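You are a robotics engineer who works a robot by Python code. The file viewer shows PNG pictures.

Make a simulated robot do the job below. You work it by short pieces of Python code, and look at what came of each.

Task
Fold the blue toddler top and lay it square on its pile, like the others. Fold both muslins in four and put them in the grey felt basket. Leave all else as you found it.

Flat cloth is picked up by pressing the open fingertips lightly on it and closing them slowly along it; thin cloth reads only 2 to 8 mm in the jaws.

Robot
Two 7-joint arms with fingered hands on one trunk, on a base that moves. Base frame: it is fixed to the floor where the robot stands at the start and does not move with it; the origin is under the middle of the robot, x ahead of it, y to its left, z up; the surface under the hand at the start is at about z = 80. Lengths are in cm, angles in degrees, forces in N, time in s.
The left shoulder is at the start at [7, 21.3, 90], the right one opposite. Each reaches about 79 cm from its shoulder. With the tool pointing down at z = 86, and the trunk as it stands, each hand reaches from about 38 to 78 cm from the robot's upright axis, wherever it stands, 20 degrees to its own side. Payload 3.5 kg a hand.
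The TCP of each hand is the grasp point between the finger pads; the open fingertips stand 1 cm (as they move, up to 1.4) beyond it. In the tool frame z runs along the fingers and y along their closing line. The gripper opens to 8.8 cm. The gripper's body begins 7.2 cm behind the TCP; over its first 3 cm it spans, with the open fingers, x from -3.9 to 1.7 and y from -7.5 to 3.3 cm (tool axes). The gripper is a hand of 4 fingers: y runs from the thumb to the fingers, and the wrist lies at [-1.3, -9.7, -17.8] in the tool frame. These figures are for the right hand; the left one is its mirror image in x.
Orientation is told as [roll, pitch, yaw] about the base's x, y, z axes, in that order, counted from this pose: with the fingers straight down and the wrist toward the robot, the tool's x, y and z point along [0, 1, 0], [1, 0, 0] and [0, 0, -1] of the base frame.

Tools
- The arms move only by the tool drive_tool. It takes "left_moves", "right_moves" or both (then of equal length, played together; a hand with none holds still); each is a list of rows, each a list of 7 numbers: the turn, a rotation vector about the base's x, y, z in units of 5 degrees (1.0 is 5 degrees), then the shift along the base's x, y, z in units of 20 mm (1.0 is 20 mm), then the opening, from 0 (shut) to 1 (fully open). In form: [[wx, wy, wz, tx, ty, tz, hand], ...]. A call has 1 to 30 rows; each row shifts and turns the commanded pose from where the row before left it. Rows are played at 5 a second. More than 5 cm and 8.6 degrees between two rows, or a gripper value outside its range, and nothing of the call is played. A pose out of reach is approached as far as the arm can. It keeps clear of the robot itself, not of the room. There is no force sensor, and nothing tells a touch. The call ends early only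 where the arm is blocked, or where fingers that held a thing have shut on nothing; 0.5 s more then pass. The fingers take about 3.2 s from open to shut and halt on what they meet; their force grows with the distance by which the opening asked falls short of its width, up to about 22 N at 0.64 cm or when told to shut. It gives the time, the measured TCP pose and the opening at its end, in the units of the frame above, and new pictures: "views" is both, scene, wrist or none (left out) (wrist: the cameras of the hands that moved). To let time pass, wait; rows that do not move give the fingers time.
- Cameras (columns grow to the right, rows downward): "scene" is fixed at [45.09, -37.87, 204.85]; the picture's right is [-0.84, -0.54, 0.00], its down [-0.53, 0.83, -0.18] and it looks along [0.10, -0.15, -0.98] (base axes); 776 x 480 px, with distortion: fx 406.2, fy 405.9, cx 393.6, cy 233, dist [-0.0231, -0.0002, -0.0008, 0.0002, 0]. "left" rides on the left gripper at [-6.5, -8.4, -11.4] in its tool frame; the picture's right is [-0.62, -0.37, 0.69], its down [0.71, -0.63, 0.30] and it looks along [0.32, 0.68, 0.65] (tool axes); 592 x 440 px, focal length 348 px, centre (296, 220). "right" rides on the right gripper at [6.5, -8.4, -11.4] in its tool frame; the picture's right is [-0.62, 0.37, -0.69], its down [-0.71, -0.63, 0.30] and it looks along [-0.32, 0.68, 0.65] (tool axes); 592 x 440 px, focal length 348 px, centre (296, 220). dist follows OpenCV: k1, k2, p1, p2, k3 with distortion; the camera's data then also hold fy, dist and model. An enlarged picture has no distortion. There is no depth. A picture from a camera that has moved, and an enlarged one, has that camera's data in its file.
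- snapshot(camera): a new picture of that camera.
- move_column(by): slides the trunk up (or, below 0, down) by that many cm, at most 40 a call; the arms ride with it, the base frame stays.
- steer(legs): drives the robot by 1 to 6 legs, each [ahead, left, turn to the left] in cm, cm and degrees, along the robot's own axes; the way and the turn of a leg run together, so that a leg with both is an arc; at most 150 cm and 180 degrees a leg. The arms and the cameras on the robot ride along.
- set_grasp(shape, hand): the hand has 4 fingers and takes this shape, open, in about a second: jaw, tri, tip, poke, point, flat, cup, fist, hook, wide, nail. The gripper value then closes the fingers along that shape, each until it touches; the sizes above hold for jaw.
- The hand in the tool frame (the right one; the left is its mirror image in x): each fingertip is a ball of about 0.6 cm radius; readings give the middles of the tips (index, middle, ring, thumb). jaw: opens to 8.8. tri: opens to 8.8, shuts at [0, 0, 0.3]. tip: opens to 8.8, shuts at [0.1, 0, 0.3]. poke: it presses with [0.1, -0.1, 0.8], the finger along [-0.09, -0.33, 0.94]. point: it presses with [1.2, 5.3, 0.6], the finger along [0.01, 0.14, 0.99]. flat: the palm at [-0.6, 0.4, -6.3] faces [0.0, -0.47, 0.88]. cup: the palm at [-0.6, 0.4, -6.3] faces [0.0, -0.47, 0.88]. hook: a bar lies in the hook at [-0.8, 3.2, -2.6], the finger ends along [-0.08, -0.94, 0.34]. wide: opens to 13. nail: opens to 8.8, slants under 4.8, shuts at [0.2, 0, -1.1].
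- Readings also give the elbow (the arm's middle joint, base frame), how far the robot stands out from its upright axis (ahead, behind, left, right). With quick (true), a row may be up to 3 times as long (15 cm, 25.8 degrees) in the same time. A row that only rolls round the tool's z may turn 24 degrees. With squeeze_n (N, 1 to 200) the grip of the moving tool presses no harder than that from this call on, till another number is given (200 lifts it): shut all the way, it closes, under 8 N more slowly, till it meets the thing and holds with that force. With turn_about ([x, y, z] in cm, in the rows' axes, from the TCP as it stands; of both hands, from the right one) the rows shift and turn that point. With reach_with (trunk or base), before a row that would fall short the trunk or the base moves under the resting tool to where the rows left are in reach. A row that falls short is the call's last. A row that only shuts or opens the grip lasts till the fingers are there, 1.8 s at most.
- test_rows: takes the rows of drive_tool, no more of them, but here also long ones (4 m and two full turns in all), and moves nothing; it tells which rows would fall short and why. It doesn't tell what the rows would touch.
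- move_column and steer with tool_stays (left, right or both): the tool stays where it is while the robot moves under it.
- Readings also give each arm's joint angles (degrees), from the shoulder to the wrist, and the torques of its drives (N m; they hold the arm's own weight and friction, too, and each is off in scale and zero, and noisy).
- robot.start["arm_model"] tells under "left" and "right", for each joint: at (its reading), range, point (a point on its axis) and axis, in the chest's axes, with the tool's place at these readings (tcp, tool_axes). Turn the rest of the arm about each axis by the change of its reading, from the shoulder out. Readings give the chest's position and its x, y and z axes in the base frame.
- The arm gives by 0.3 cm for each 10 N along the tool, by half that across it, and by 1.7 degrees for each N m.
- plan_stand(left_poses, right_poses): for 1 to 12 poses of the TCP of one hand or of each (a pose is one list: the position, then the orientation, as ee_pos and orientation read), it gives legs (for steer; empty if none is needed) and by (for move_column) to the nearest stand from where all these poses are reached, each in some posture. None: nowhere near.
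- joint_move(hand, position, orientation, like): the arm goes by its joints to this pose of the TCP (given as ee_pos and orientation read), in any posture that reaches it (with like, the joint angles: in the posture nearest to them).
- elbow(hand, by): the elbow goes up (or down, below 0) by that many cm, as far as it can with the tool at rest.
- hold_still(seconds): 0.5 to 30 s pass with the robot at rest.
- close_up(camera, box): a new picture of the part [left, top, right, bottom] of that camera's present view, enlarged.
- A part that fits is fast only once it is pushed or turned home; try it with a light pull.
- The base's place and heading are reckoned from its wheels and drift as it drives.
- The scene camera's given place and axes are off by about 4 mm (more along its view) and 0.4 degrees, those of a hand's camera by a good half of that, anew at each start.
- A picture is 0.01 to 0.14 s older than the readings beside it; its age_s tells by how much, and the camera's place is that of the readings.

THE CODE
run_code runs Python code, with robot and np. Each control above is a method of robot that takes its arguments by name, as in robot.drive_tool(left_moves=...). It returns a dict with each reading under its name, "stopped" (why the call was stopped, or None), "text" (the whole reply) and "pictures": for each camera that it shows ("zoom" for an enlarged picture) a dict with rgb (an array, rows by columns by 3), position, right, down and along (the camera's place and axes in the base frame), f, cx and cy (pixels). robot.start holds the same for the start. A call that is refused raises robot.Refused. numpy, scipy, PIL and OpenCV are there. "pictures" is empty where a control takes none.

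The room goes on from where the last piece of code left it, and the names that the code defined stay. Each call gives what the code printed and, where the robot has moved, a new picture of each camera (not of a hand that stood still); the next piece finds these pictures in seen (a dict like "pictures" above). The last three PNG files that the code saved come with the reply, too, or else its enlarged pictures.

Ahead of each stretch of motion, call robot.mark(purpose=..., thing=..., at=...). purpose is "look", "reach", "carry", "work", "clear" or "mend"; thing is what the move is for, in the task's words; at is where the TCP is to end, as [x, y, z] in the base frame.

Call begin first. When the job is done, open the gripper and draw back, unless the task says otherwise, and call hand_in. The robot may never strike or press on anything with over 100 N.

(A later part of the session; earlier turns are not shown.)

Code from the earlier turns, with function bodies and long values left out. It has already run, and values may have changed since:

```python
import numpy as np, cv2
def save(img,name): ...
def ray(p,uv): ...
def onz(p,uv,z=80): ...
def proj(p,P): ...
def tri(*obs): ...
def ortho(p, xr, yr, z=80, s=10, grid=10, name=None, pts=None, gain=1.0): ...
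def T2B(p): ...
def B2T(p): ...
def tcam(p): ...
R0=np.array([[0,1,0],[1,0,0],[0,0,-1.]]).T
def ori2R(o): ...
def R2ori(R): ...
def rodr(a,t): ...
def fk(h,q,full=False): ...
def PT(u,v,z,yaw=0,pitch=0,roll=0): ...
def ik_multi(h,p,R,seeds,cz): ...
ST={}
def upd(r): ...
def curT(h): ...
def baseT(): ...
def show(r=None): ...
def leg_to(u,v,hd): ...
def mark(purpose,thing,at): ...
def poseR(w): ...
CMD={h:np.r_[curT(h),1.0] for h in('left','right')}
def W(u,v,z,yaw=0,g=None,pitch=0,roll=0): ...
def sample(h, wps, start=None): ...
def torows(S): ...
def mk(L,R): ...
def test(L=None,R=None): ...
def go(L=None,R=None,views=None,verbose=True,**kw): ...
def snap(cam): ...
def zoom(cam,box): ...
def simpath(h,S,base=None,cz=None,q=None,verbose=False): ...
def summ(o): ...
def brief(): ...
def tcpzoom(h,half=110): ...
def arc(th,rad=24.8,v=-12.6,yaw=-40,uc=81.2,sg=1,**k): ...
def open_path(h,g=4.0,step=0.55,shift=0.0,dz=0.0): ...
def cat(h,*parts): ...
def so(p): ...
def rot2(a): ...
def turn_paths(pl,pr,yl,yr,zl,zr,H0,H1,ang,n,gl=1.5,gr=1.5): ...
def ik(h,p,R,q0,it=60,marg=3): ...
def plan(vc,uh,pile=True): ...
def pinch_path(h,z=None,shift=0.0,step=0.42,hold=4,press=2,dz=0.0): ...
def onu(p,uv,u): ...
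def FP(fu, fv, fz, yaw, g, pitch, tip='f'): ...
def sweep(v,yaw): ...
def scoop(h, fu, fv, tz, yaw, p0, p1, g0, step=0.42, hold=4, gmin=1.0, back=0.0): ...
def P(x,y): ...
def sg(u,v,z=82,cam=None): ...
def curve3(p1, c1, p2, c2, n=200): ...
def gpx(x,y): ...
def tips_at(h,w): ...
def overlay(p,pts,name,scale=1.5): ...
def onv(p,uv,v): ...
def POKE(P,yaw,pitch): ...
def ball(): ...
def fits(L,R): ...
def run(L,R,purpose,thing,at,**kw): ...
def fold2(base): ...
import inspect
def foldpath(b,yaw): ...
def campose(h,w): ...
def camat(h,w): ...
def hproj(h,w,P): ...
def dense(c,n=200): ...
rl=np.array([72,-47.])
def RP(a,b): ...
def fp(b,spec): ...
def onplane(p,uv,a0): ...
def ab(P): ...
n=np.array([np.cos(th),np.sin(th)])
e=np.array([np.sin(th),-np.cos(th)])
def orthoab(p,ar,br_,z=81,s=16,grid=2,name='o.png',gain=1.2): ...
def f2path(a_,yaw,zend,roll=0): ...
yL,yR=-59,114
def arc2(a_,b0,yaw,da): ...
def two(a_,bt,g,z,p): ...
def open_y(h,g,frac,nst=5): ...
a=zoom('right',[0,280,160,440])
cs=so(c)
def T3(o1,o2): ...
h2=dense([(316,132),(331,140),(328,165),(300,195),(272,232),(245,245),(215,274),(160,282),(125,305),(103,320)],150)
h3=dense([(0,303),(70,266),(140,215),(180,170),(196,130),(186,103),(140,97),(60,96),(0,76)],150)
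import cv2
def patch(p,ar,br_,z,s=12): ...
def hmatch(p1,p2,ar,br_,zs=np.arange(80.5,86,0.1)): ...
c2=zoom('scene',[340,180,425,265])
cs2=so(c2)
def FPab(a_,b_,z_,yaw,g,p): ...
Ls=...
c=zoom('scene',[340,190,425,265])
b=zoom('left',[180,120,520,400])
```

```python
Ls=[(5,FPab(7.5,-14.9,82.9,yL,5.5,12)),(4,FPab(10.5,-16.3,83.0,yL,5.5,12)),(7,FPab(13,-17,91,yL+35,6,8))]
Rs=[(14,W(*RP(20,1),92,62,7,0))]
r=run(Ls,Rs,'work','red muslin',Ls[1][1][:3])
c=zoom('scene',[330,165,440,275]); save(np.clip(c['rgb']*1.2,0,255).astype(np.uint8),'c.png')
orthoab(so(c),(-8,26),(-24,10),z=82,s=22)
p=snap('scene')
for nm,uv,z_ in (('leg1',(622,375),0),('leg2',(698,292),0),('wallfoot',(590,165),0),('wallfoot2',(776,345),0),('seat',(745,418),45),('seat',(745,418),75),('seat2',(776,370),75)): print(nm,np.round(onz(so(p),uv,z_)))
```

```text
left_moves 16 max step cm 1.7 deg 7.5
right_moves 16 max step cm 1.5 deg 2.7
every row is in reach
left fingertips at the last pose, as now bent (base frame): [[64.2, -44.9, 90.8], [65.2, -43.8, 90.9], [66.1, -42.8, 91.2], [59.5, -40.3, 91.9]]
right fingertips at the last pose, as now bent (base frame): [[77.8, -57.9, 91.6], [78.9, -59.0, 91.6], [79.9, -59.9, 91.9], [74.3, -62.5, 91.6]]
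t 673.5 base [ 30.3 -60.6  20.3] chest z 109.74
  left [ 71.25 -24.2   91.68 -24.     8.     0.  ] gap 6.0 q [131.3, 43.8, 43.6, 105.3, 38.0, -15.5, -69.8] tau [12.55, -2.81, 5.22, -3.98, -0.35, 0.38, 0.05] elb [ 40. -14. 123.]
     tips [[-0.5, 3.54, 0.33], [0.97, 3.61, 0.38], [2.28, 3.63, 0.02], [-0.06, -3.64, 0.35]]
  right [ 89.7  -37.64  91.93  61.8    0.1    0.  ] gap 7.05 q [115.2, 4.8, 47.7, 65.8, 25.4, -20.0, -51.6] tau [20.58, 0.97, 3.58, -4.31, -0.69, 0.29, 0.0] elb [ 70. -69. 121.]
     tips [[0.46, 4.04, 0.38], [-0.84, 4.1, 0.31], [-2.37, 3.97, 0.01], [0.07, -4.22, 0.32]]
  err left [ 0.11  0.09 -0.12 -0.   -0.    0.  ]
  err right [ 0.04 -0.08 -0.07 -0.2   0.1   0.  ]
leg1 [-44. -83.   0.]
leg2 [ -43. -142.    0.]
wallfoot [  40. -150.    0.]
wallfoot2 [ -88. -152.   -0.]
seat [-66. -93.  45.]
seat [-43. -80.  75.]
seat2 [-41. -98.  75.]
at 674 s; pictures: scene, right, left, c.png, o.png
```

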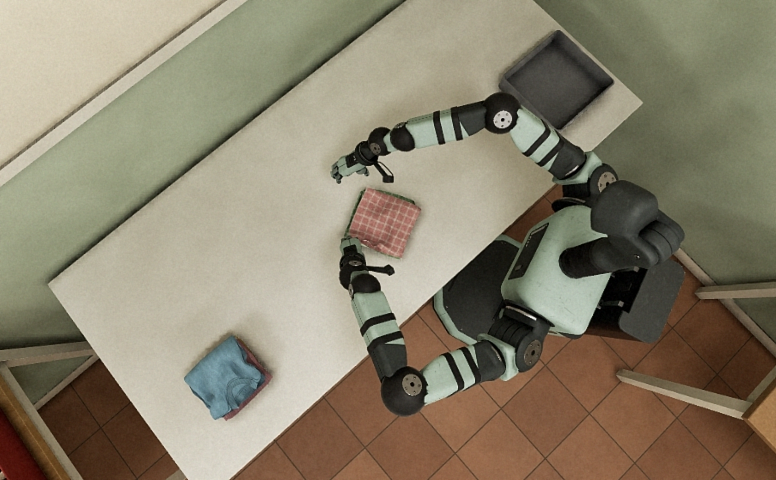

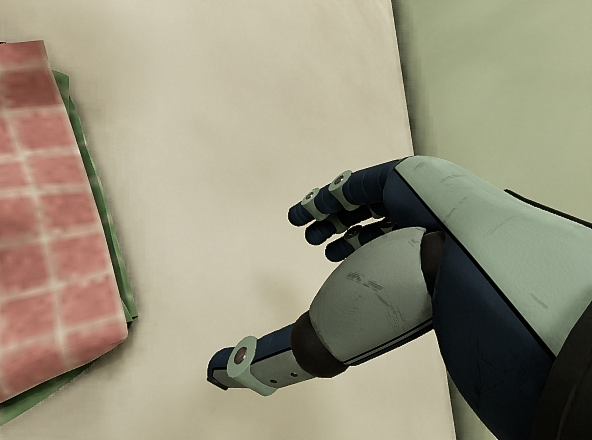

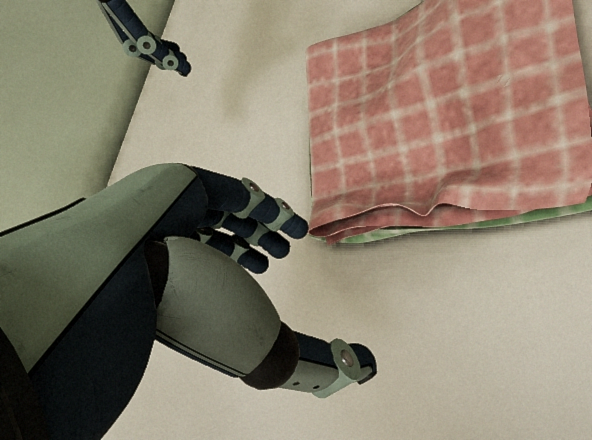

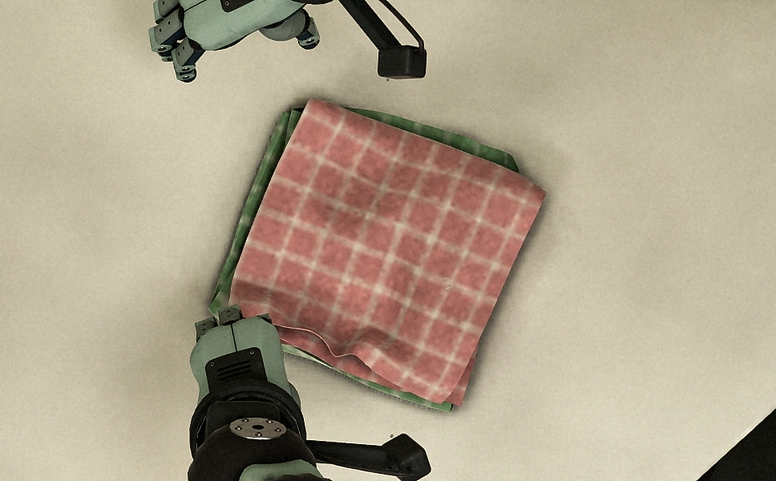

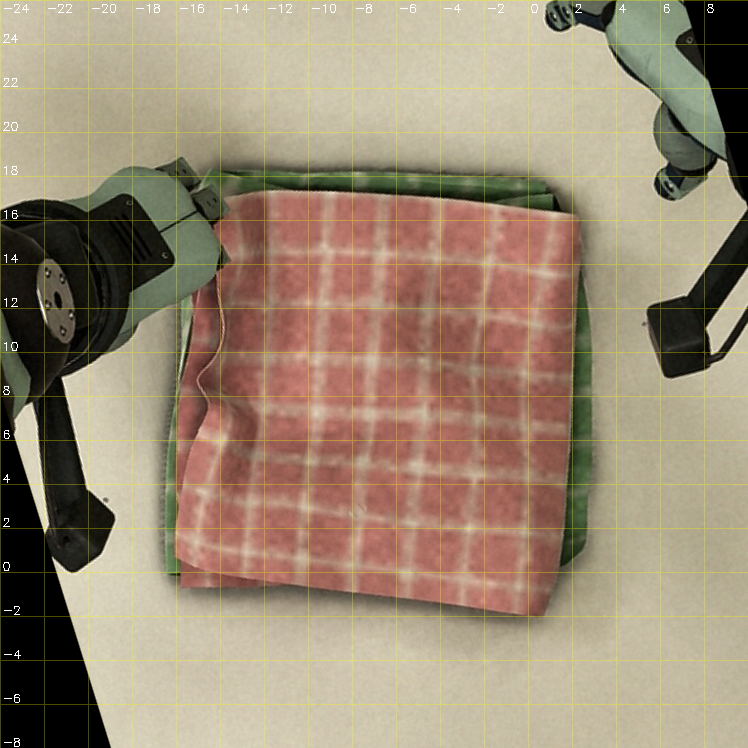

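```python
pr=snap('right'); pl=snap('left')
a=zoom('right',[0,20,260,360]); save(np.clip(a['rgb']*1.4,0,255).astype(np.uint8),'a.png')
orthoab(pr,(8,24),(-20,6),z=80.7,s=28,grid=1,name='o.png',gain=1.4)
b=zoom('left',[280,160,480,310]); save(np.clip(b['rgb']*1.4,0,255).astype(np.uint8),'b.png')
```

```text
at 674 s; pictures: a.png, o.png, b.png
```

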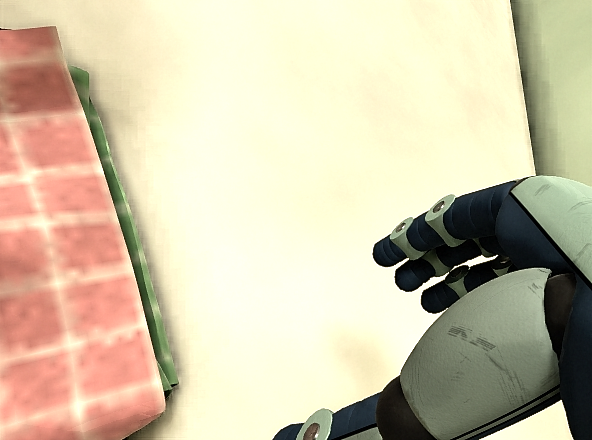

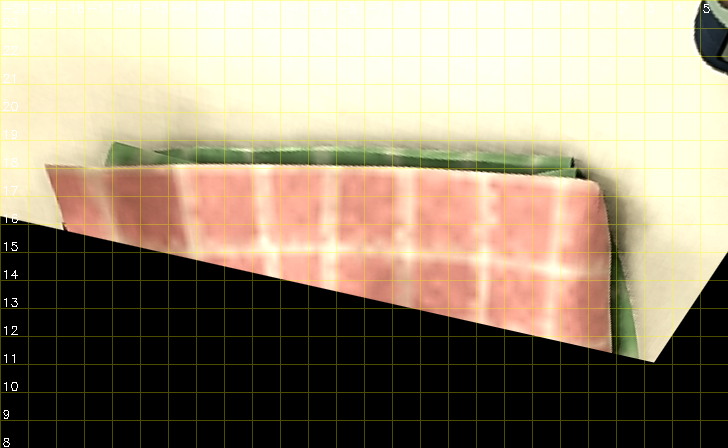

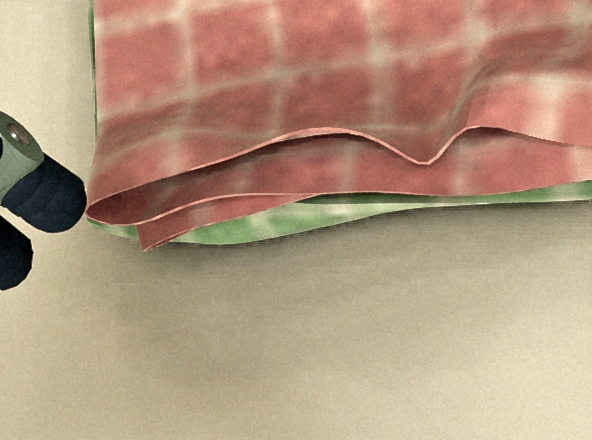

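```python
def TH(h,a_,b_,zt,g,dz,rel=15,roll=7):
    s=1 if h=='right' else -1
    sep=max(g,0.0)+1.25
    p=np.degrees(np.arcsin(np.clip(dz/max(sep,2.8),-1,1)))
    w=W(0,0,0,31+s*rel,g,p,s*roll); Rm=poseR(w).as_matrix()@R0
    w[:3]=np.r_[RP(a_,b_),zt]-Rm@np.array([0,-sep/2,0.3]); return w
bL,bR=-12.8,-0.7; aT=13.0; g0=6.8
La=[(8,TH('left',aT,bL-0.8,87,g0,0.6)),(4,TH('left',aT,bL,84,g0,0.6))]
Ra=[(8,TH('right',aT+0.5,bR+0.8,87,g0,0.6)),(4,TH('right',aT,bR,84,g0,0.6))]
def cl(h,b_): return [(3,TH(h,aT,b_,80.95,g0,0.6)),(8,TH(h,aT,b_,80.95,2,0.55)),(6,TH(h,aT-2,b_,92,2,0.3)),(6,TH(h,aT-7,b_,105,2,0))]
test(La+cl('left',bL),Ra+cl('right',bR))
print(np.round(La[-1][1],1),np.round(Ra[-1][1],1))
```

```text
left_moves 35 max step cm 3.1 deg 7.6
right_moves 35 max step cm 3.1 deg 3.4
rows -> [1, 2, 4, 5, 6, 7, 8, 9, 10, 12, 13, 14, 15, 16, 18, 19, 20, 21, 22, 23, 24, 26, 27, 28, 29, 30, 32, 33, 34, 35]
every row is in reach
left fingertips at the last pose, as now bent (base frame): [[64.3, -51.1, 104.8], [64.4, -49.6, 104.7], [64.4, -48.3, 104.9], [57.2, -50.7, 104.9]]
right fingertips at the last pose, as now bent (base frame): [[67.0, -59.1, 104.9], [67.7, -60.3, 104.8], [68.4, -61.7, 104.9], [60.1, -63.7, 104.9]]
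[ 80.4 -28.2  84.   16.    4.3  -7.    0.8] [ 85.6 -36.8  84.   46.    4.3   7.    0.8]
at 674 s; pictures: scene
```

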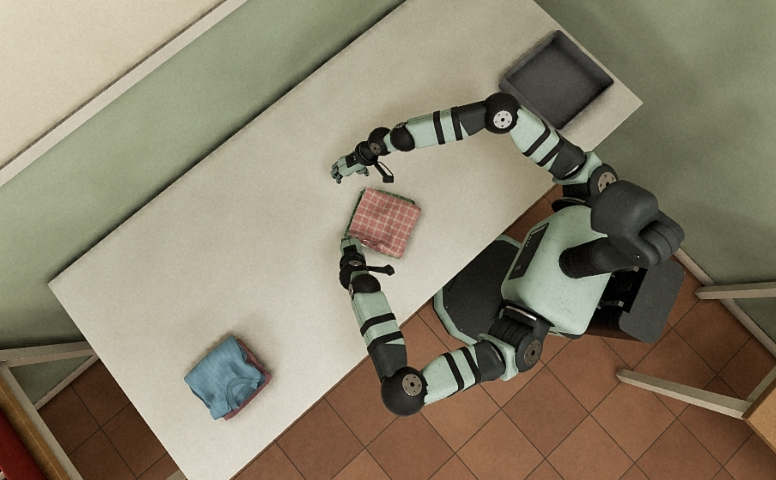

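```python
r=run(La,Ra,'reach','both muslins',Ra[-1][1][:3])
c=zoom('scene',[310,150,440,275]); save(np.clip(c['rgb']*1.2,0,255).astype(np.uint8),'c.png')
def tipsab(h):
    w=curT(h); Rm=poseR(np.r_[w,0]).as_matrix()@R0
    return [np.round([(P[:2]-rl)@n,(P[:2]-rl)@e,P[2]],2).tolist() for P in [w[:3]+Rm@np.array(t) for t in ST[h+'_fingertips']]]
print(tipsab('left'),tipsab('right'))
```

```text
left_moves 12 max step cm 1.9 deg 7.6
right_moves 12 max step cm 1.0 deg 3.4
every row is in reach
left fingertips at the last pose, as now bent (base frame): [[73.4, -49.3, 83.3], [73.5, -47.8, 83.2], [73.5, -46.4, 83.4], [66.3, -48.8, 83.9]]
right fingertips at the last pose, as now bent (base frame): [[75.8, -56.0, 83.3], [76.5, -57.3, 83.2], [77.2, -58.6, 83.3], [68.9, -60.6, 83.9]]
t 676.5 base [ 30.3 -60.6  20.3] chest z 109.81
  left [ 80.51 -28.14  83.88  15.9    4.5   -7.  ] gap 6.83 q [112.2, 27.3, 50.1, 93.2, 38.7, 7.9, -25.9] tau [15.16, 0.33, 4.71, -3.55, -0.35, 0.57, 0.1] elb [ 50. -18. 118.]
     tips [[-0.5, 3.94, 0.34], [1.07, 3.91, 0.29], [2.31, 3.98, -0.07], [0.05, -4.02, 0.25]]
  right [ 85.66 -37.    83.92  46.     4.5    7.  ] gap 6.88 q [107.0, 3.7, 51.7, 71.2, 31.8, -6.8, -35.6] tau [20.87, 0.81, 4.11, -3.16, -0.61, 0.27, -0.01] elb [ 71. -68. 117.]
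     tips [[0.5, 4.04, 0.38], [-0.91, 3.98, 0.27], [-2.37, 3.97, 0.01], [0.0, -4.15, 0.35]]
  err left [ 0.09  0.04 -0.12 -0.1   0.23 -0.  ]
  err right [ 0.05 -0.17 -0.08  0.    0.23  0.  ]
[[20.64, -10.24, 83.3], [21.01, -11.76, 83.16], [21.42, -12.97, 83.36], [13.13, -12.84, 83.94]] [[20.59, -3.1, 83.29], [20.89, -1.72, 83.23], [21.27, -0.28, 83.31], [12.83, -0.5, 83.9]]
at 677 s; pictures: scene, right, left, c.png
```

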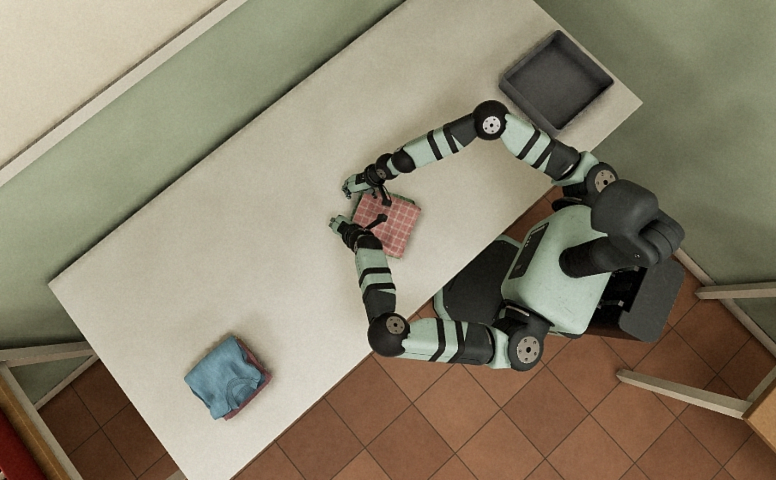

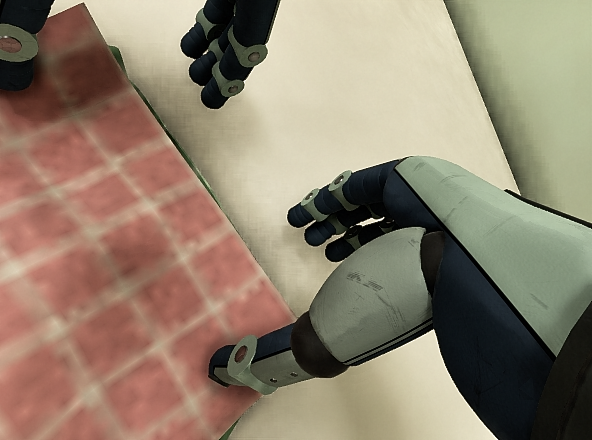

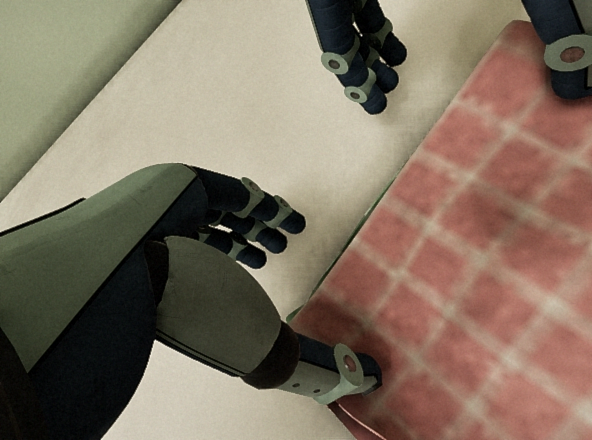

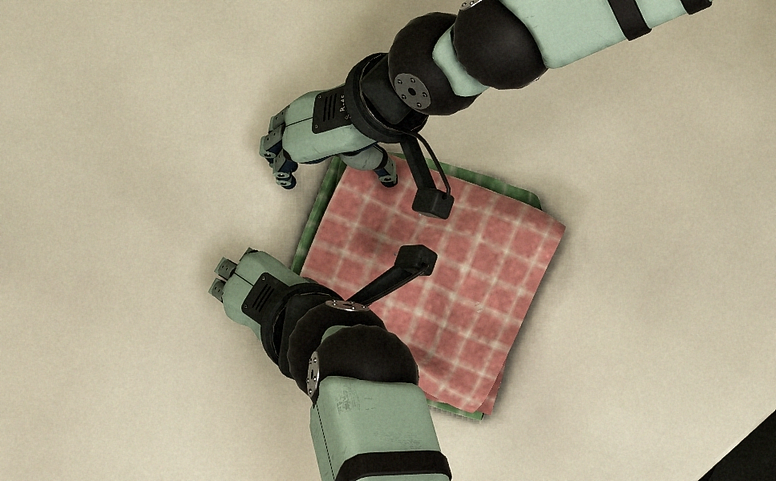

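```python
r=run([(5,TH('left',aT,bL,80.95,g0,0.6))],[(5,TH('right',aT+0.1,bR-0.2,80.95,g0,0.6))],'reach','both muslins',TH('right',aT,bR,80.95,g0,0.6)[:3])
print(tipsab('left'),tipsab('right'))
a=zoom('right',[150,0,400,260]); save(np.clip(a['rgb']*1.2,0,255).astype(np.uint8),'a.png')
b=zoom('left',[200,0,450,280]); save(np.clip(b['rgb']*1.2,0,255).astype(np.uint8),'b.png')
```

```text
left_moves 5 max step cm 0.9 deg 0.0
right_moves 5 max step cm 0.9 deg 0.0
every row is in reach
left fingertips at the last pose, as now bent (base frame): [[73.8, -49.3, 80.2], [73.8, -47.8, 80.1], [73.9, -46.3, 80.2], [65.9, -48.8, 80.8]]
right fingertips at the last pose, as now bent (base frame): [[75.8, -55.9, 80.2], [76.5, -57.1, 80.1], [77.2, -58.4, 80.3], [69.0, -60.4, 80.9]]
t 677.9 base [ 30.3 -60.6  20.3] chest z 109.84
  left [ 80.6  -28.19  81.38  16.1    3.7   -6.9 ] gap 6.75 q [108.8, 26.4, 48.8, 91.7, 35.5, 10.6, -26.7] tau [10.95, -0.6, 2.77, -1.87, 0.19, -0.32, 0.11] elb [ 51. -18. 117.]
     tips [[-0.5, 3.94, 0.34], [1.07, 3.91, 0.29], [2.31, 3.98, -0.07], [0.05, -4.02, 0.25]]
  right [ 85.68 -36.66  81.45  45.9    3.6    6.9 ] gap 6.78 q [103.5, 2.5, 50.3, 69.0, 29.2, -4.7, -36.3] tau [14.78, 0.34, 2.21, -1.12, 0.24, -0.26, -0.04] elb [ 71. -67. 115.]
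     tips [[0.5, 4.04, 0.38], [-0.87, 3.89, 0.28], [-2.37, 3.97, 0.01], [0.0, -4.15, 0.35]]
  err left [ 0.18 -0.01  0.43  0.1  -0.57  0.1 ]
  err right [ 0.09 -0.05  0.5  -0.1  -0.67 -0.1 ]
[[20.7, -10.17, 80.85], [21.07, -11.69, 80.71], [21.48, -12.9, 80.92], [13.17, -12.75, 81.39]] [[20.79, -3.37, 80.88], [21.0, -2.01, 80.82], [21.47, -0.56, 80.91], [13.02, -0.79, 81.36]]
at 678 s; pictures: scene, right, left, a.png, b.png
```

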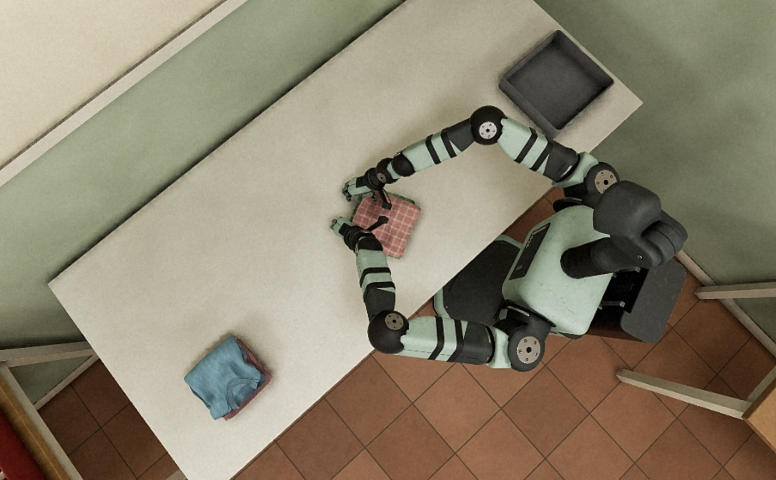

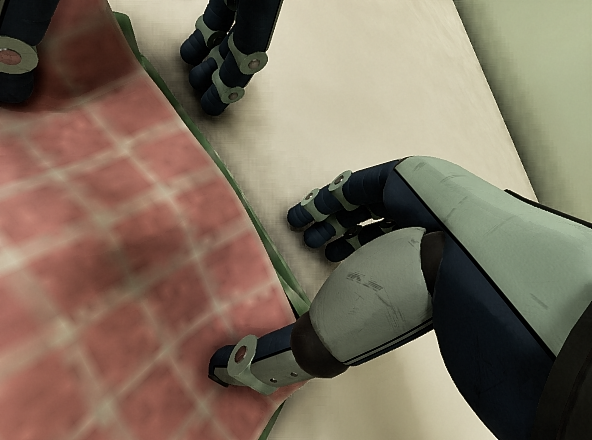

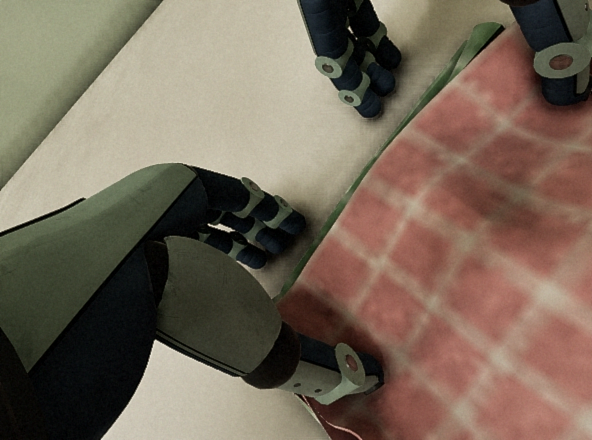

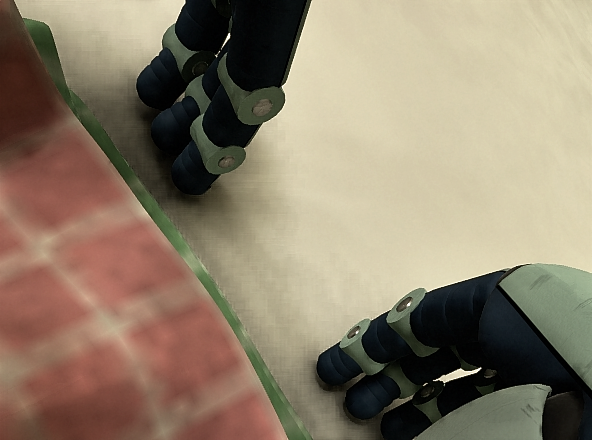

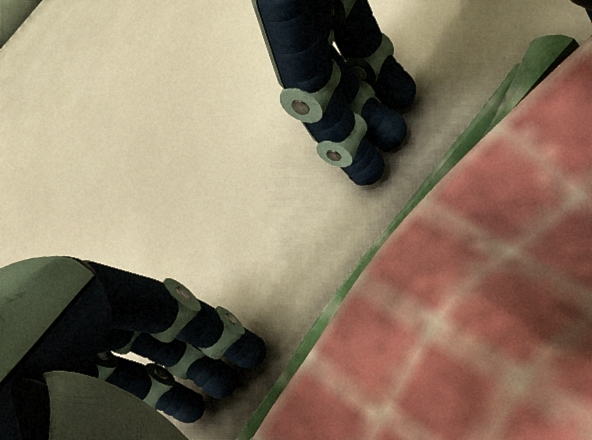

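```python
def closing(h,a_,b_):
    out=[CMD[h].copy()]
    for g in np.arange(g0-0.45,1.1,-0.45): out.append(TH(h,a_,b_,80.98,g,0.58))
    w=out[-1].copy()
    for g in (0.8,0.4,0,0,0,0):
        w=w.copy(); w[6]=g/8.8; out.append(w)
    return np.array(out)
r=run(closing('left',aT,bL),closing('right',aT+0.1,bR-0.2),'reach','both muslins',TH('right',aT,bR,81,1.2,0.58)[:3],squeeze_n=12)
if r is not None:
    def up(h,dz,da,dp=0):
        w=CMD[h].copy(); w[:2]+=da*n; w[2]+=dz; w[4]+=dp; return w
    r=run([(5,up('left',5,-0.5,-5))],[(5,up('right',5,-0.5,-5))],'carry','both muslins',up('right',5,-0.5)[:3])
c=zoom('scene',[320,160,440,270]); save(np.clip(c['rgb']*1.2,0,255).astype(np.uint8),'c.png')
```

```text
left_moves 18 max step cm 0.2 deg 1.4
right_moves 18 max step cm 0.2 deg 1.4
every row is in reach
left fingertips at the last pose, as now bent (base frame): [[71.1, -49.3, 79.8], [71.0, -47.9, 79.7], [71.2, -46.3, 79.8], [63.2, -48.8, 81.5]]
right fingertips at the last pose, as now bent (base frame): [[73.4, -57.3, 79.7], [73.9, -58.6, 79.7], [74.9, -59.8, 79.8], [66.8, -61.7, 81.5]]
t 692.4 base [ 30.3 -60.6  20.3] chest z 109.82
  left [ 78.   -28.94  81.27  15.9   12.1   -7.2 ] gap 0.23 q [110.3, 25.8, 49.0, 91.8, 40.3, 2.2, -24.5] tau [12.65, 0.17, 2.7, -2.92, 0.31, 0.4, 0.06] elb [ 50. -19. 118.]
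     tips [[-0.53, 0.96, 0.33], [0.99, 0.39, 0.29], [2.47, 0.04, 0.07], [-0.15, -0.85, 0.19]]
  right [ 83.79 -38.56  81.41  45.8   11.8    7.  ] gap 0.1 q [105.3, 1.5, 49.9, 69.2, 34.6, -12.3, -34.6] tau [15.21, 0.78, 1.94, -1.82, 0.31, 0.12, -0.17] elb [ 71. -67. 116.]
     tips [[0.57, 0.96, 0.37], [-0.81, 0.69, 0.4], [-2.47, 0.1, 0.1], [0.07, -0.99, 0.32]]
  err left [ 0.15 -0.02  0.27 -0.1   0.15 -0.2 ]
  err right [ 0.05 -0.03  0.41 -0.2  -0.15  0.  ]
left_moves 5 max step cm 1.5 deg 1.5
right_moves 5 max step cm 1.5 deg 1.5
every row is in reach
left fingertips at the last pose, as now bent (base frame): [[67.7, -49.4, 85.5], [67.1, -47.9, 85.3], [66.9, -46.5, 85.5], [66.0, -49.0, 85.8]]
right fingertips at the last pose, as now bent (base frame): [[70.3, -58.8, 85.5], [70.8, -60.2, 85.3], [71.1, -61.8, 85.5], [68.9, -60.2, 85.7]]
t 693.8 base [ 30.3 -60.6  20.3] chest z 109.76
  left [ 77.54 -29.13  85.92  15.8    7.1   -6.9 ] gap 0.2 q [116.8, 29.7, 51.3, 100.4, 43.5, 6.4, -22.3] tau [14.1, 0.82, 4.25, -3.95, 0.3, 0.66, 0.03] elb [ 48. -18. 120.]
     tips [[-0.38, 0.72, 0.21], [0.99, 0.39, 0.29], [2.47, 0.04, 0.07], [-0.09, -0.65, 0.24]]
  right [ 83.32 -38.78  85.98  45.9    7.1    7.  ] gap 0.1 q [112.3, 6.4, 52.3, 79.8, 34.6, -7.3, -31.9] tau [19.81, 1.44, 3.65, -3.65, 0.05, 0.35, -0.03] elb [ 71. -69. 119.]
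     tips [[0.6, 0.85, 0.25], [-0.85, 0.65, 0.26], [-2.47, 0.1, 0.1], [0.11, -0.65, 0.3]]
  err left [ 0.12  0.05 -0.08 -0.2   0.15  0.1 ]
  err right [ 0.01  0.01 -0.02 -0.1   0.15  0.  ]
at 694 s; pictures: scene, right, left, c.png
```

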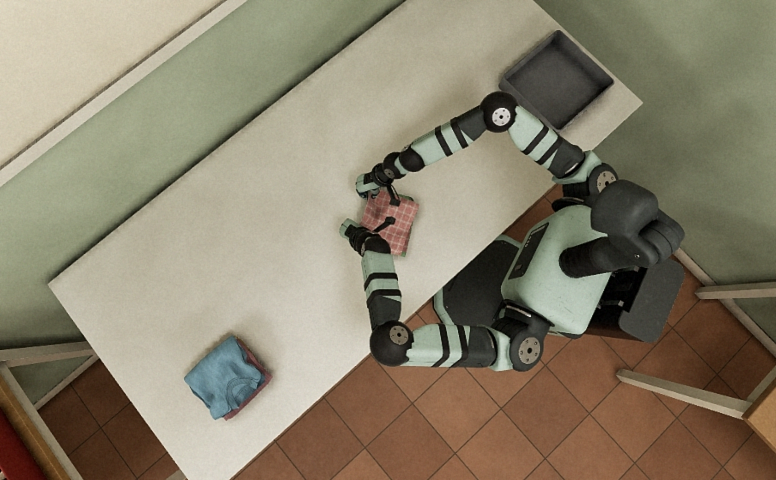

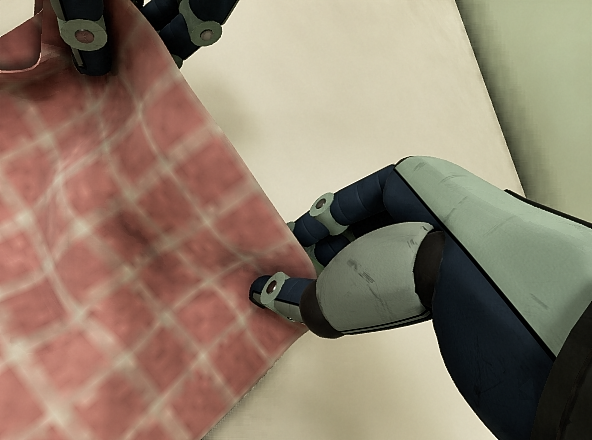

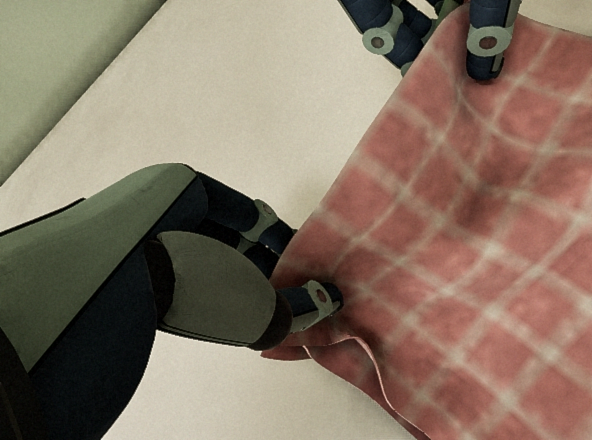

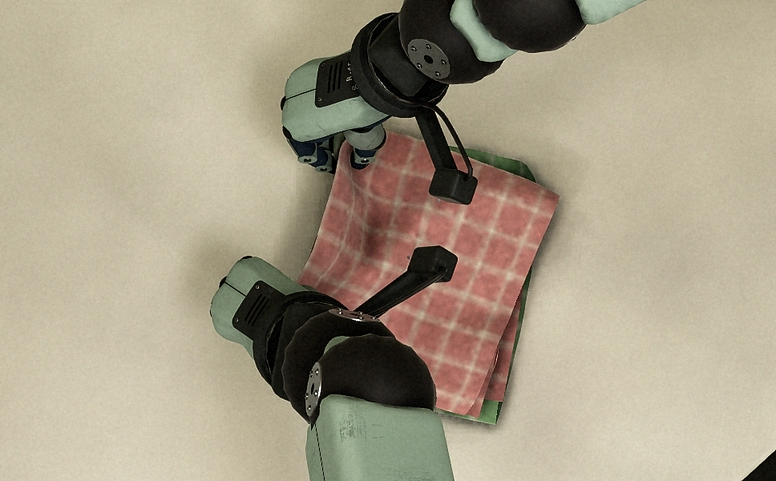

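```python
a=zoom('right',[250,190,390,300]); save(np.clip(a['rgb']*1.6,0,255).astype(np.uint8),'a.png')
b=zoom('left',[370,0,530,120]); save(np.clip(b['rgb']*1.6,0,255).astype(np.uint8),'b.png')
c=zoom('scene',[345,172,405,232]); save(np.clip(c['rgb']*1.4,0,255).astype(np.uint8),'c.png')
```

```text
at 697 s; pictures: a.png, b.png, c.png
```

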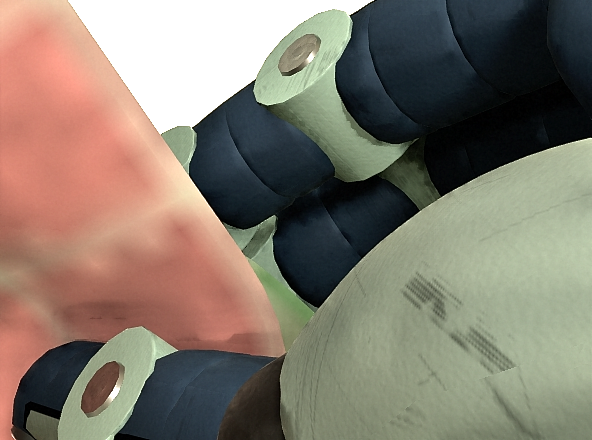

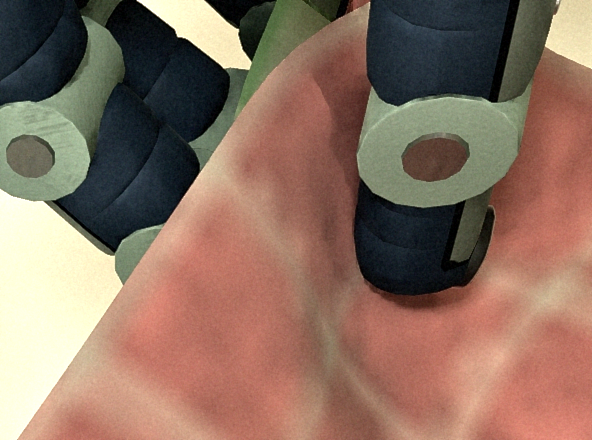

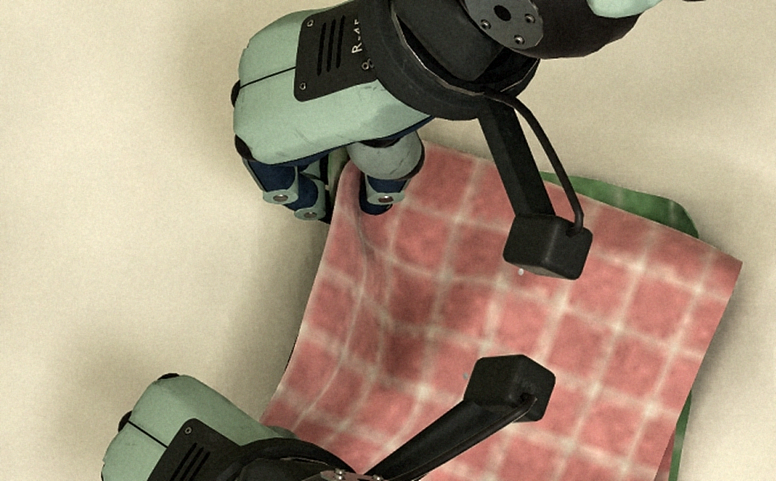

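```python
def upw(w0,dz,da,dp=0):
    w=w0.copy(); w[:2]+=da*n; w[2]+=dz; w[4]+=dp; return w
wl,wr=CMD['left'].copy(),CMD['right'].copy()
r=run([(6,upw(wl,7,-3,-3)),(7,upw(wl,15,-7,-5))],[(6,upw(wr,7,-3,-3)),(7,upw(wr,15,-7,-5))],'carry','both muslins',upw(wr,15,-7)[:3])
c=zoom('scene',[330,160,450,270]); save(np.clip(c['rgb']*1.2,0,255).astype(np.uint8),'c.png')
```

```text
left_moves 13 max step cm 1.7 deg 0.7
right_moves 13 max step cm 1.7 deg 0.7
every row is in reach
left fingertips at the last pose, as now bent (base frame): [[60.9, -51.1, 100.7], [60.4, -49.8, 100.4], [60.2, -48.3, 100.5], [59.4, -50.8, 100.7]]
right fingertips at the last pose, as now bent (base frame): [[63.5, -60.7, 100.6], [64.0, -62.1, 100.5], [64.4, -63.7, 100.5], [62.4, -61.9, 100.6]]
t 699.7 base [ 30.3 -60.6  20.3] chest z 109.72
  left [ 71.52 -32.74 100.9   15.9    1.9   -7.  ] gap 0.2 q [140.3, 35.1, 59.8, 118.9, 57.6, -2.2, -8.3] tau [11.17, -0.89, 3.79, -4.88, 0.63, 0.65, 0.06] elb [ 41. -18. 128.]
     tips [[-0.38, 0.72, 0.21], [0.99, 0.39, 0.29], [2.47, 0.04, 0.07], [-0.09, -0.65, 0.24]]
  right [ 77.32 -42.49 100.98  45.9    2.     7.1 ] gap 0.1 q [134.0, 18.2, 62.0, 102.7, 44.2, -9.4, -21.9] tau [16.46, 1.78, 3.68, -4.09, 0.23, 0.45, -0.09] elb [ 67. -77. 129.]
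     tips [[0.6, 0.85, 0.25], [-0.85, 0.65, 0.26], [-2.47, 0.1, 0.1], [0.11, -0.65, 0.3]]
  err left [ 0.1   0.04 -0.1  -0.1  -0.05  0.  ]
  err right [ 0.01 -0.1  -0.02 -0.1   0.05  0.1 ]
at 700 s; pictures: scene, right, left, c.png
```

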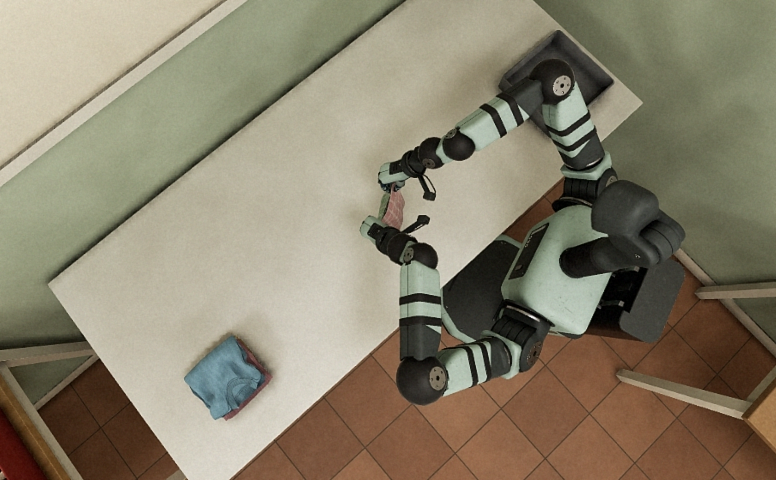

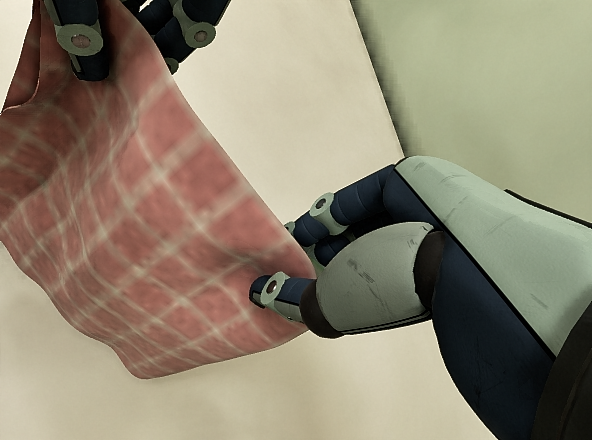

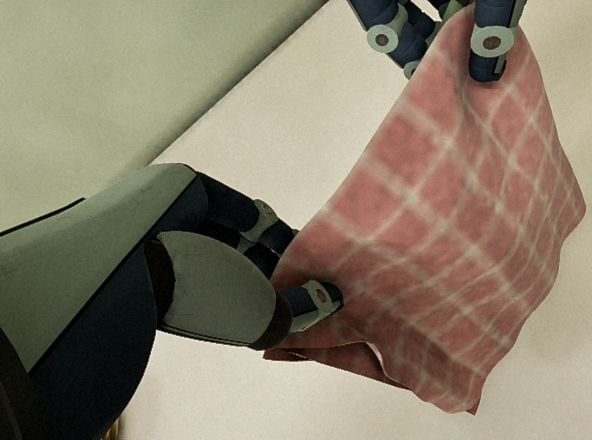

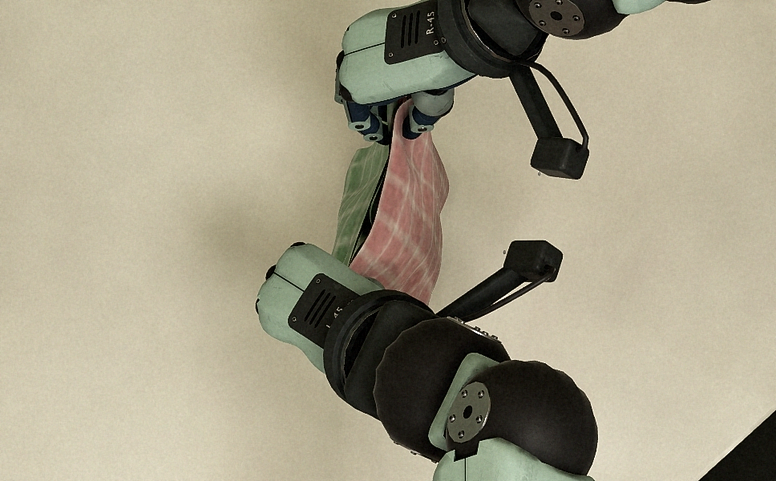

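```python
wl,wr=CMD['left'].copy(),CMD['right'].copy()
r=run([(5,upw(wl,5,0))],[(5,upw(wr,5,0))],'carry','both muslins',upw(wr,5,0)[:3])
if r is not None:
    lg=leg_to(22,-85,-12); print(lg)
    mark('carry','both muslins',[70.5,-95,106])
    r=upd(robot.steer(legs=[lg])); print(ST['stopped'])
    for h in CMD: CMD[h][:6]=curT(h)
    print(baseT(),curT('left'),curT('right'),ST['chest position'],B2T(ST['right_elbow']))
```

```text
left_moves 5 max step cm 1.5 deg 0.0
right_moves 5 max step cm 1.5 deg 0.0
every row is in reach
left fingertips at the last pose, as now bent (base frame): [[60.9, -51.1, 105.7], [60.4, -49.8, 105.4], [60.2, -48.3, 105.5], [59.4, -50.8, 105.7]]
right fingertips at the last pose, as now bent (base frame): [[63.5, -60.7, 105.6], [64.0, -62.1, 105.5], [64.4, -63.7, 105.5], [62.4, -61.9, 105.6]]
t 705.3 base [ 30.3 -60.6  20.3] chest z 109.72
  left [ 71.53 -32.73 105.89  15.8    1.9   -6.9 ] gap 0.2 q [145.7, 34.1, 61.5, 114.1, 60.2, -10.6, -10.6] tau [10.2, -0.91, 3.53, -5.77, 0.48, 0.63, -0.02] elb [ 39. -19. 130.]
     tips [[-0.38, 0.72, 0.21], [0.99, 0.39, 0.29], [2.47, 0.04, 0.07], [-0.09, -0.65, 0.24]]
  right [ 77.26 -42.5  105.93  45.9    1.9    7.  ] gap 0.1 q [139.1, 17.6, 63.4, 98.4, 46.5, -17.2, -22.7] tau [14.97, 1.33, 3.34, -4.81, 0.14, 0.42, -0.13] elb [ 65. -77. 131.]
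     tips [[0.6, 0.85, 0.25], [-0.85, 0.65, 0.26], [-2.47, 0.1, 0.1], [0.11, -0.65, 0.3]]
  err left [ 0.11  0.06 -0.11 -0.2  -0.05  0.1 ]
  err right [-0.05 -0.11 -0.07 -0.1  -0.05  0.  ]
[-10.2, -24.1, -32.3]
None
[ 21.14164971 -85.20326078 -13.2       ] [ 71.06536259 -84.43965561 105.95       -17.2          1.9         -6.8       ] [ 70.64566063 -95.72836902 105.91        13.           1.9          7.1       ] [-2.05, -87.83, 109.71] [  41.49565027 -118.09117287  130.69      ]
at 708 s; pictures: scene, right, left
```

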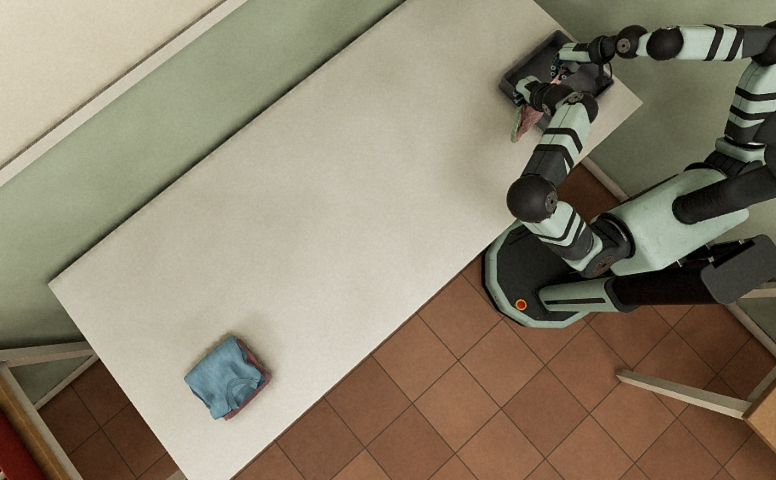

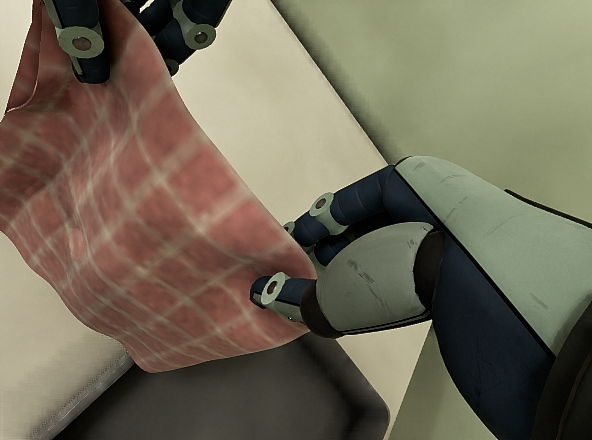

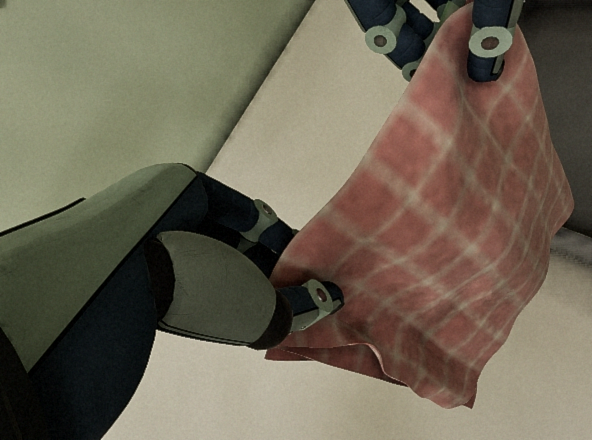

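```python
pr=snap('right'); pl=snap('left')
ortho(pr,(55,92),(-132,-90),z=86.3,s=16,grid=2,name='o.png',gain=1.6)
ortho(so(p),(55,92),(-132,-90),z=86.3,s=16,grid=2,name='o2.png',gain=1.6)
c=zoom('scene',[480,20,640,160]); save(np.clip(c['rgb']*1.4,0,255).astype(np.uint8),'c.png')
```

```text
at 713 s; pictures: o.png, o2.png, c.png
```

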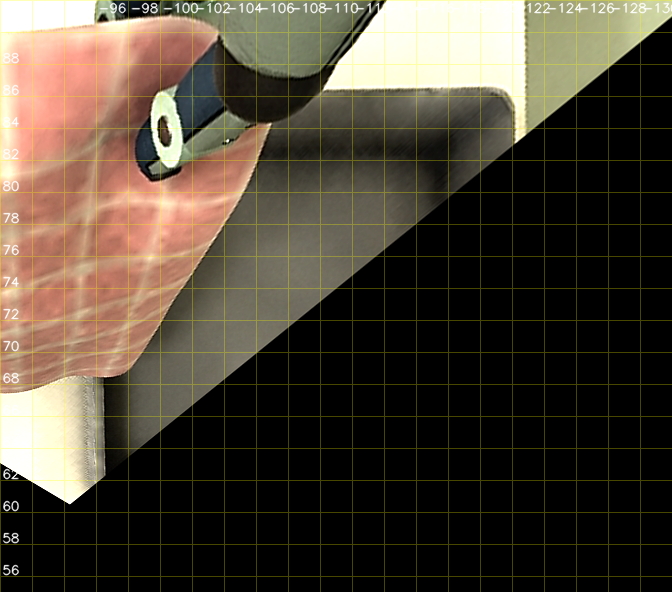

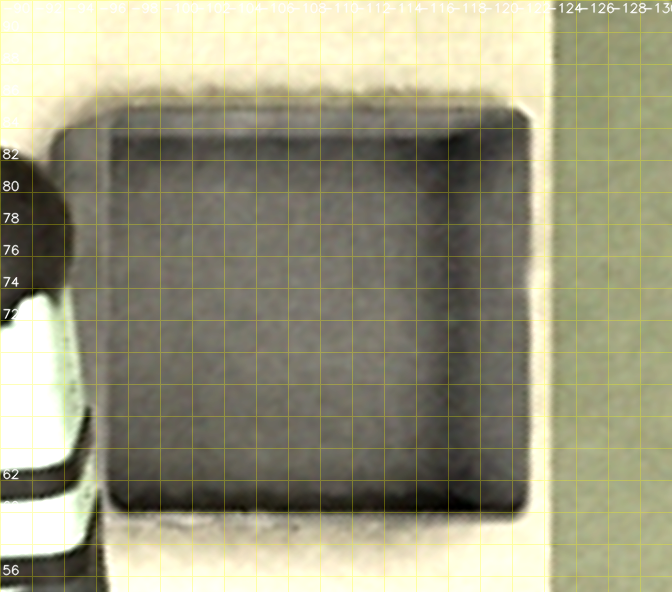

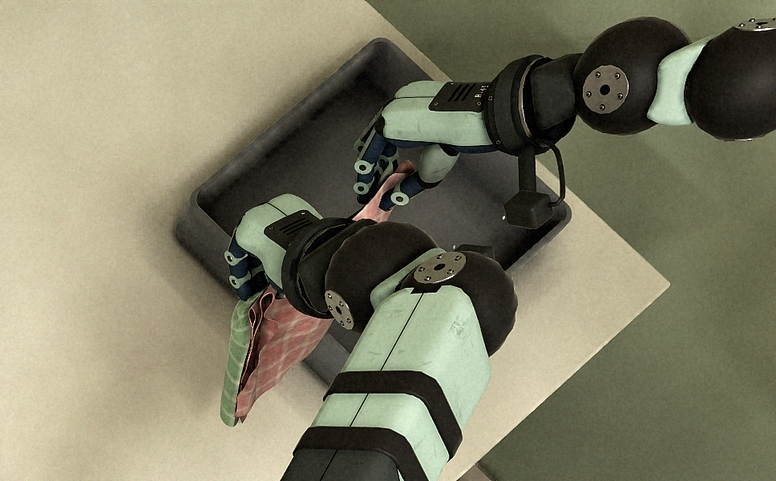

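```python
print('bottom right',tri((pr,(142,372)),(pl,(574,215))))
print('bottom left', np.round(onz(pl,(474,407),91),1), np.round(onz(so(c),(228,427),91),1), np.round(onz(so(c),(240,420),91),1))
def both(u_,z_,vm=-109.5,p=2,g=0):
    return W(u_,vm+5.65,z_,-15,g,p,-7),W(u_,vm-5.65,z_,15,g,p,7)
spec=[(8,69,105,-105),(4,67.3,101.5,-109.5),(4,67.3,97,-109.5),(3,70.3,93.7,-109.5),(3,74.5,89.3,-109.5),(3,77.2,85.5,-109.5),(3,78,83.3,-109.5)]
Lb=[(k,both(u_,z_,v_)[0]) for k,u_,z_,v_ in spec]; Rb=[(k,both(u_,z_,v_)[1]) for k,u_,z_,v_ in spec]
test(Lb,Rb)
o=simpath('right',sample('right',Rb)); print(summ(o)); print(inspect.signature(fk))
```

```text
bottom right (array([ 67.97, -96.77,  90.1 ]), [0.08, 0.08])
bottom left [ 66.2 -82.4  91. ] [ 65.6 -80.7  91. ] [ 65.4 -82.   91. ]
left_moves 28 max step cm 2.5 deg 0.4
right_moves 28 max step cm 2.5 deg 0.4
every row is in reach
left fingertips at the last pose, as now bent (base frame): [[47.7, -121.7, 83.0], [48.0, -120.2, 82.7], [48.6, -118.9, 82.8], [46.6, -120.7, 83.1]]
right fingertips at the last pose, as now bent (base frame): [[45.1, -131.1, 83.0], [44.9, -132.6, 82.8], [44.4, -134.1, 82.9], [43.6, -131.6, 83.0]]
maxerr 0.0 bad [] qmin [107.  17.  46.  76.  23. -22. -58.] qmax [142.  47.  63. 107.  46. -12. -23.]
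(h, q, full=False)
at 716 s; pictures: scene
```

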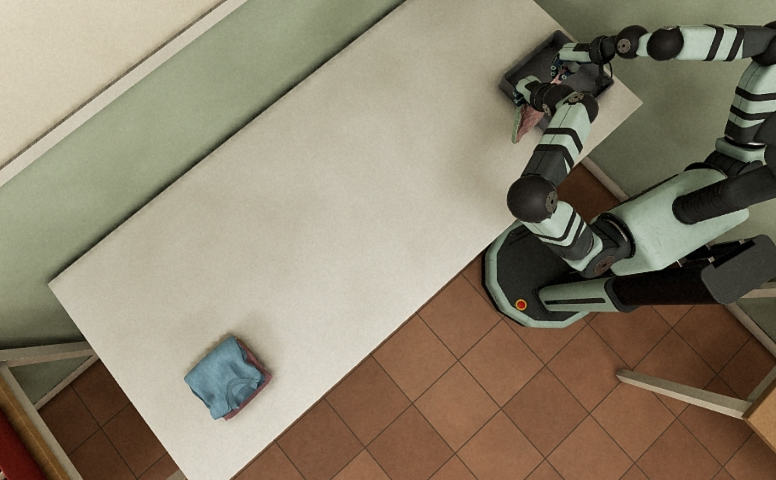

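```python
spec=[(8,70,105.5,-106),(4,69.3,103,-110),(4,69.3,98.5,-110)]
Lb=[(k,both(u_,z_,v_)[0]) for k,u_,z_,v_ in spec]; Rb=[(k,both(u_,z_,v_)[1]) for k,u_,z_,v_ in spec]
r=run(Lb,Rb,'carry','both muslins',[78.3,-115.6,83.2])
c=zoom('scene',[480,0,680,160]); save(np.clip(c['rgb']*1.4,0,255).astype(np.uint8),'c.png')
```

```text
left_moves 16 max step cm 2.7 deg 0.4
right_moves 16 max step cm 2.7 deg 0.4
every row is in reach
left fingertips at the last pose, as now bent (base frame): [[39.2, -119.8, 98.3], [39.5, -118.4, 97.9], [40.0, -117.0, 98.0], [38.0, -118.9, 98.3]]
right fingertips at the last pose, as now bent (base frame): [[36.6, -129.3, 98.2], [36.4, -130.7, 98.0], [35.9, -132.3, 98.0], [35.1, -129.7, 98.2]]
t 723.5 base [ 21.1 -85.2 -13.2] chest z 109.65
  left [  69.28 -104.46   98.48  -15.      2.     -6.9 ] gap 0.17 q [131.8, -3.9, 64.2, 90.7, 56.9, -5.7, 7.8] tau [12.21, 4.68, 2.78, -5.54, 0.62, 0.59, 0.04] elb [ 54. -75. 128.]
     tips [[-0.38, 0.72, 0.21], [0.99, 0.39, 0.29], [2.23, 0.12, 0.03], [-0.16, -0.72, 0.21]]
  right [  69.38 -115.65   98.44   14.9     2.      7.3 ] gap 0.1 q [136.9, 44.6, 46.4, 102.3, 39.3, -17.2, -51.6] tau [15.1, -2.81, 4.48, -3.93, -0.43, 0.42, -0.12] elb [  36. -130.  125.]
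     tips [[0.6, 0.85, 0.25], [-0.85, 0.65, 0.26], [-2.47, 0.1, 0.1], [0.11, -0.65, 0.3]]
  err left [-0.02 -0.11 -0.02 -0.    0.    0.1 ]
  err right [ 0.08 -0.   -0.06 -0.1   0.    0.3 ]
at 724 s; pictures: scene, right, left, c.png
```

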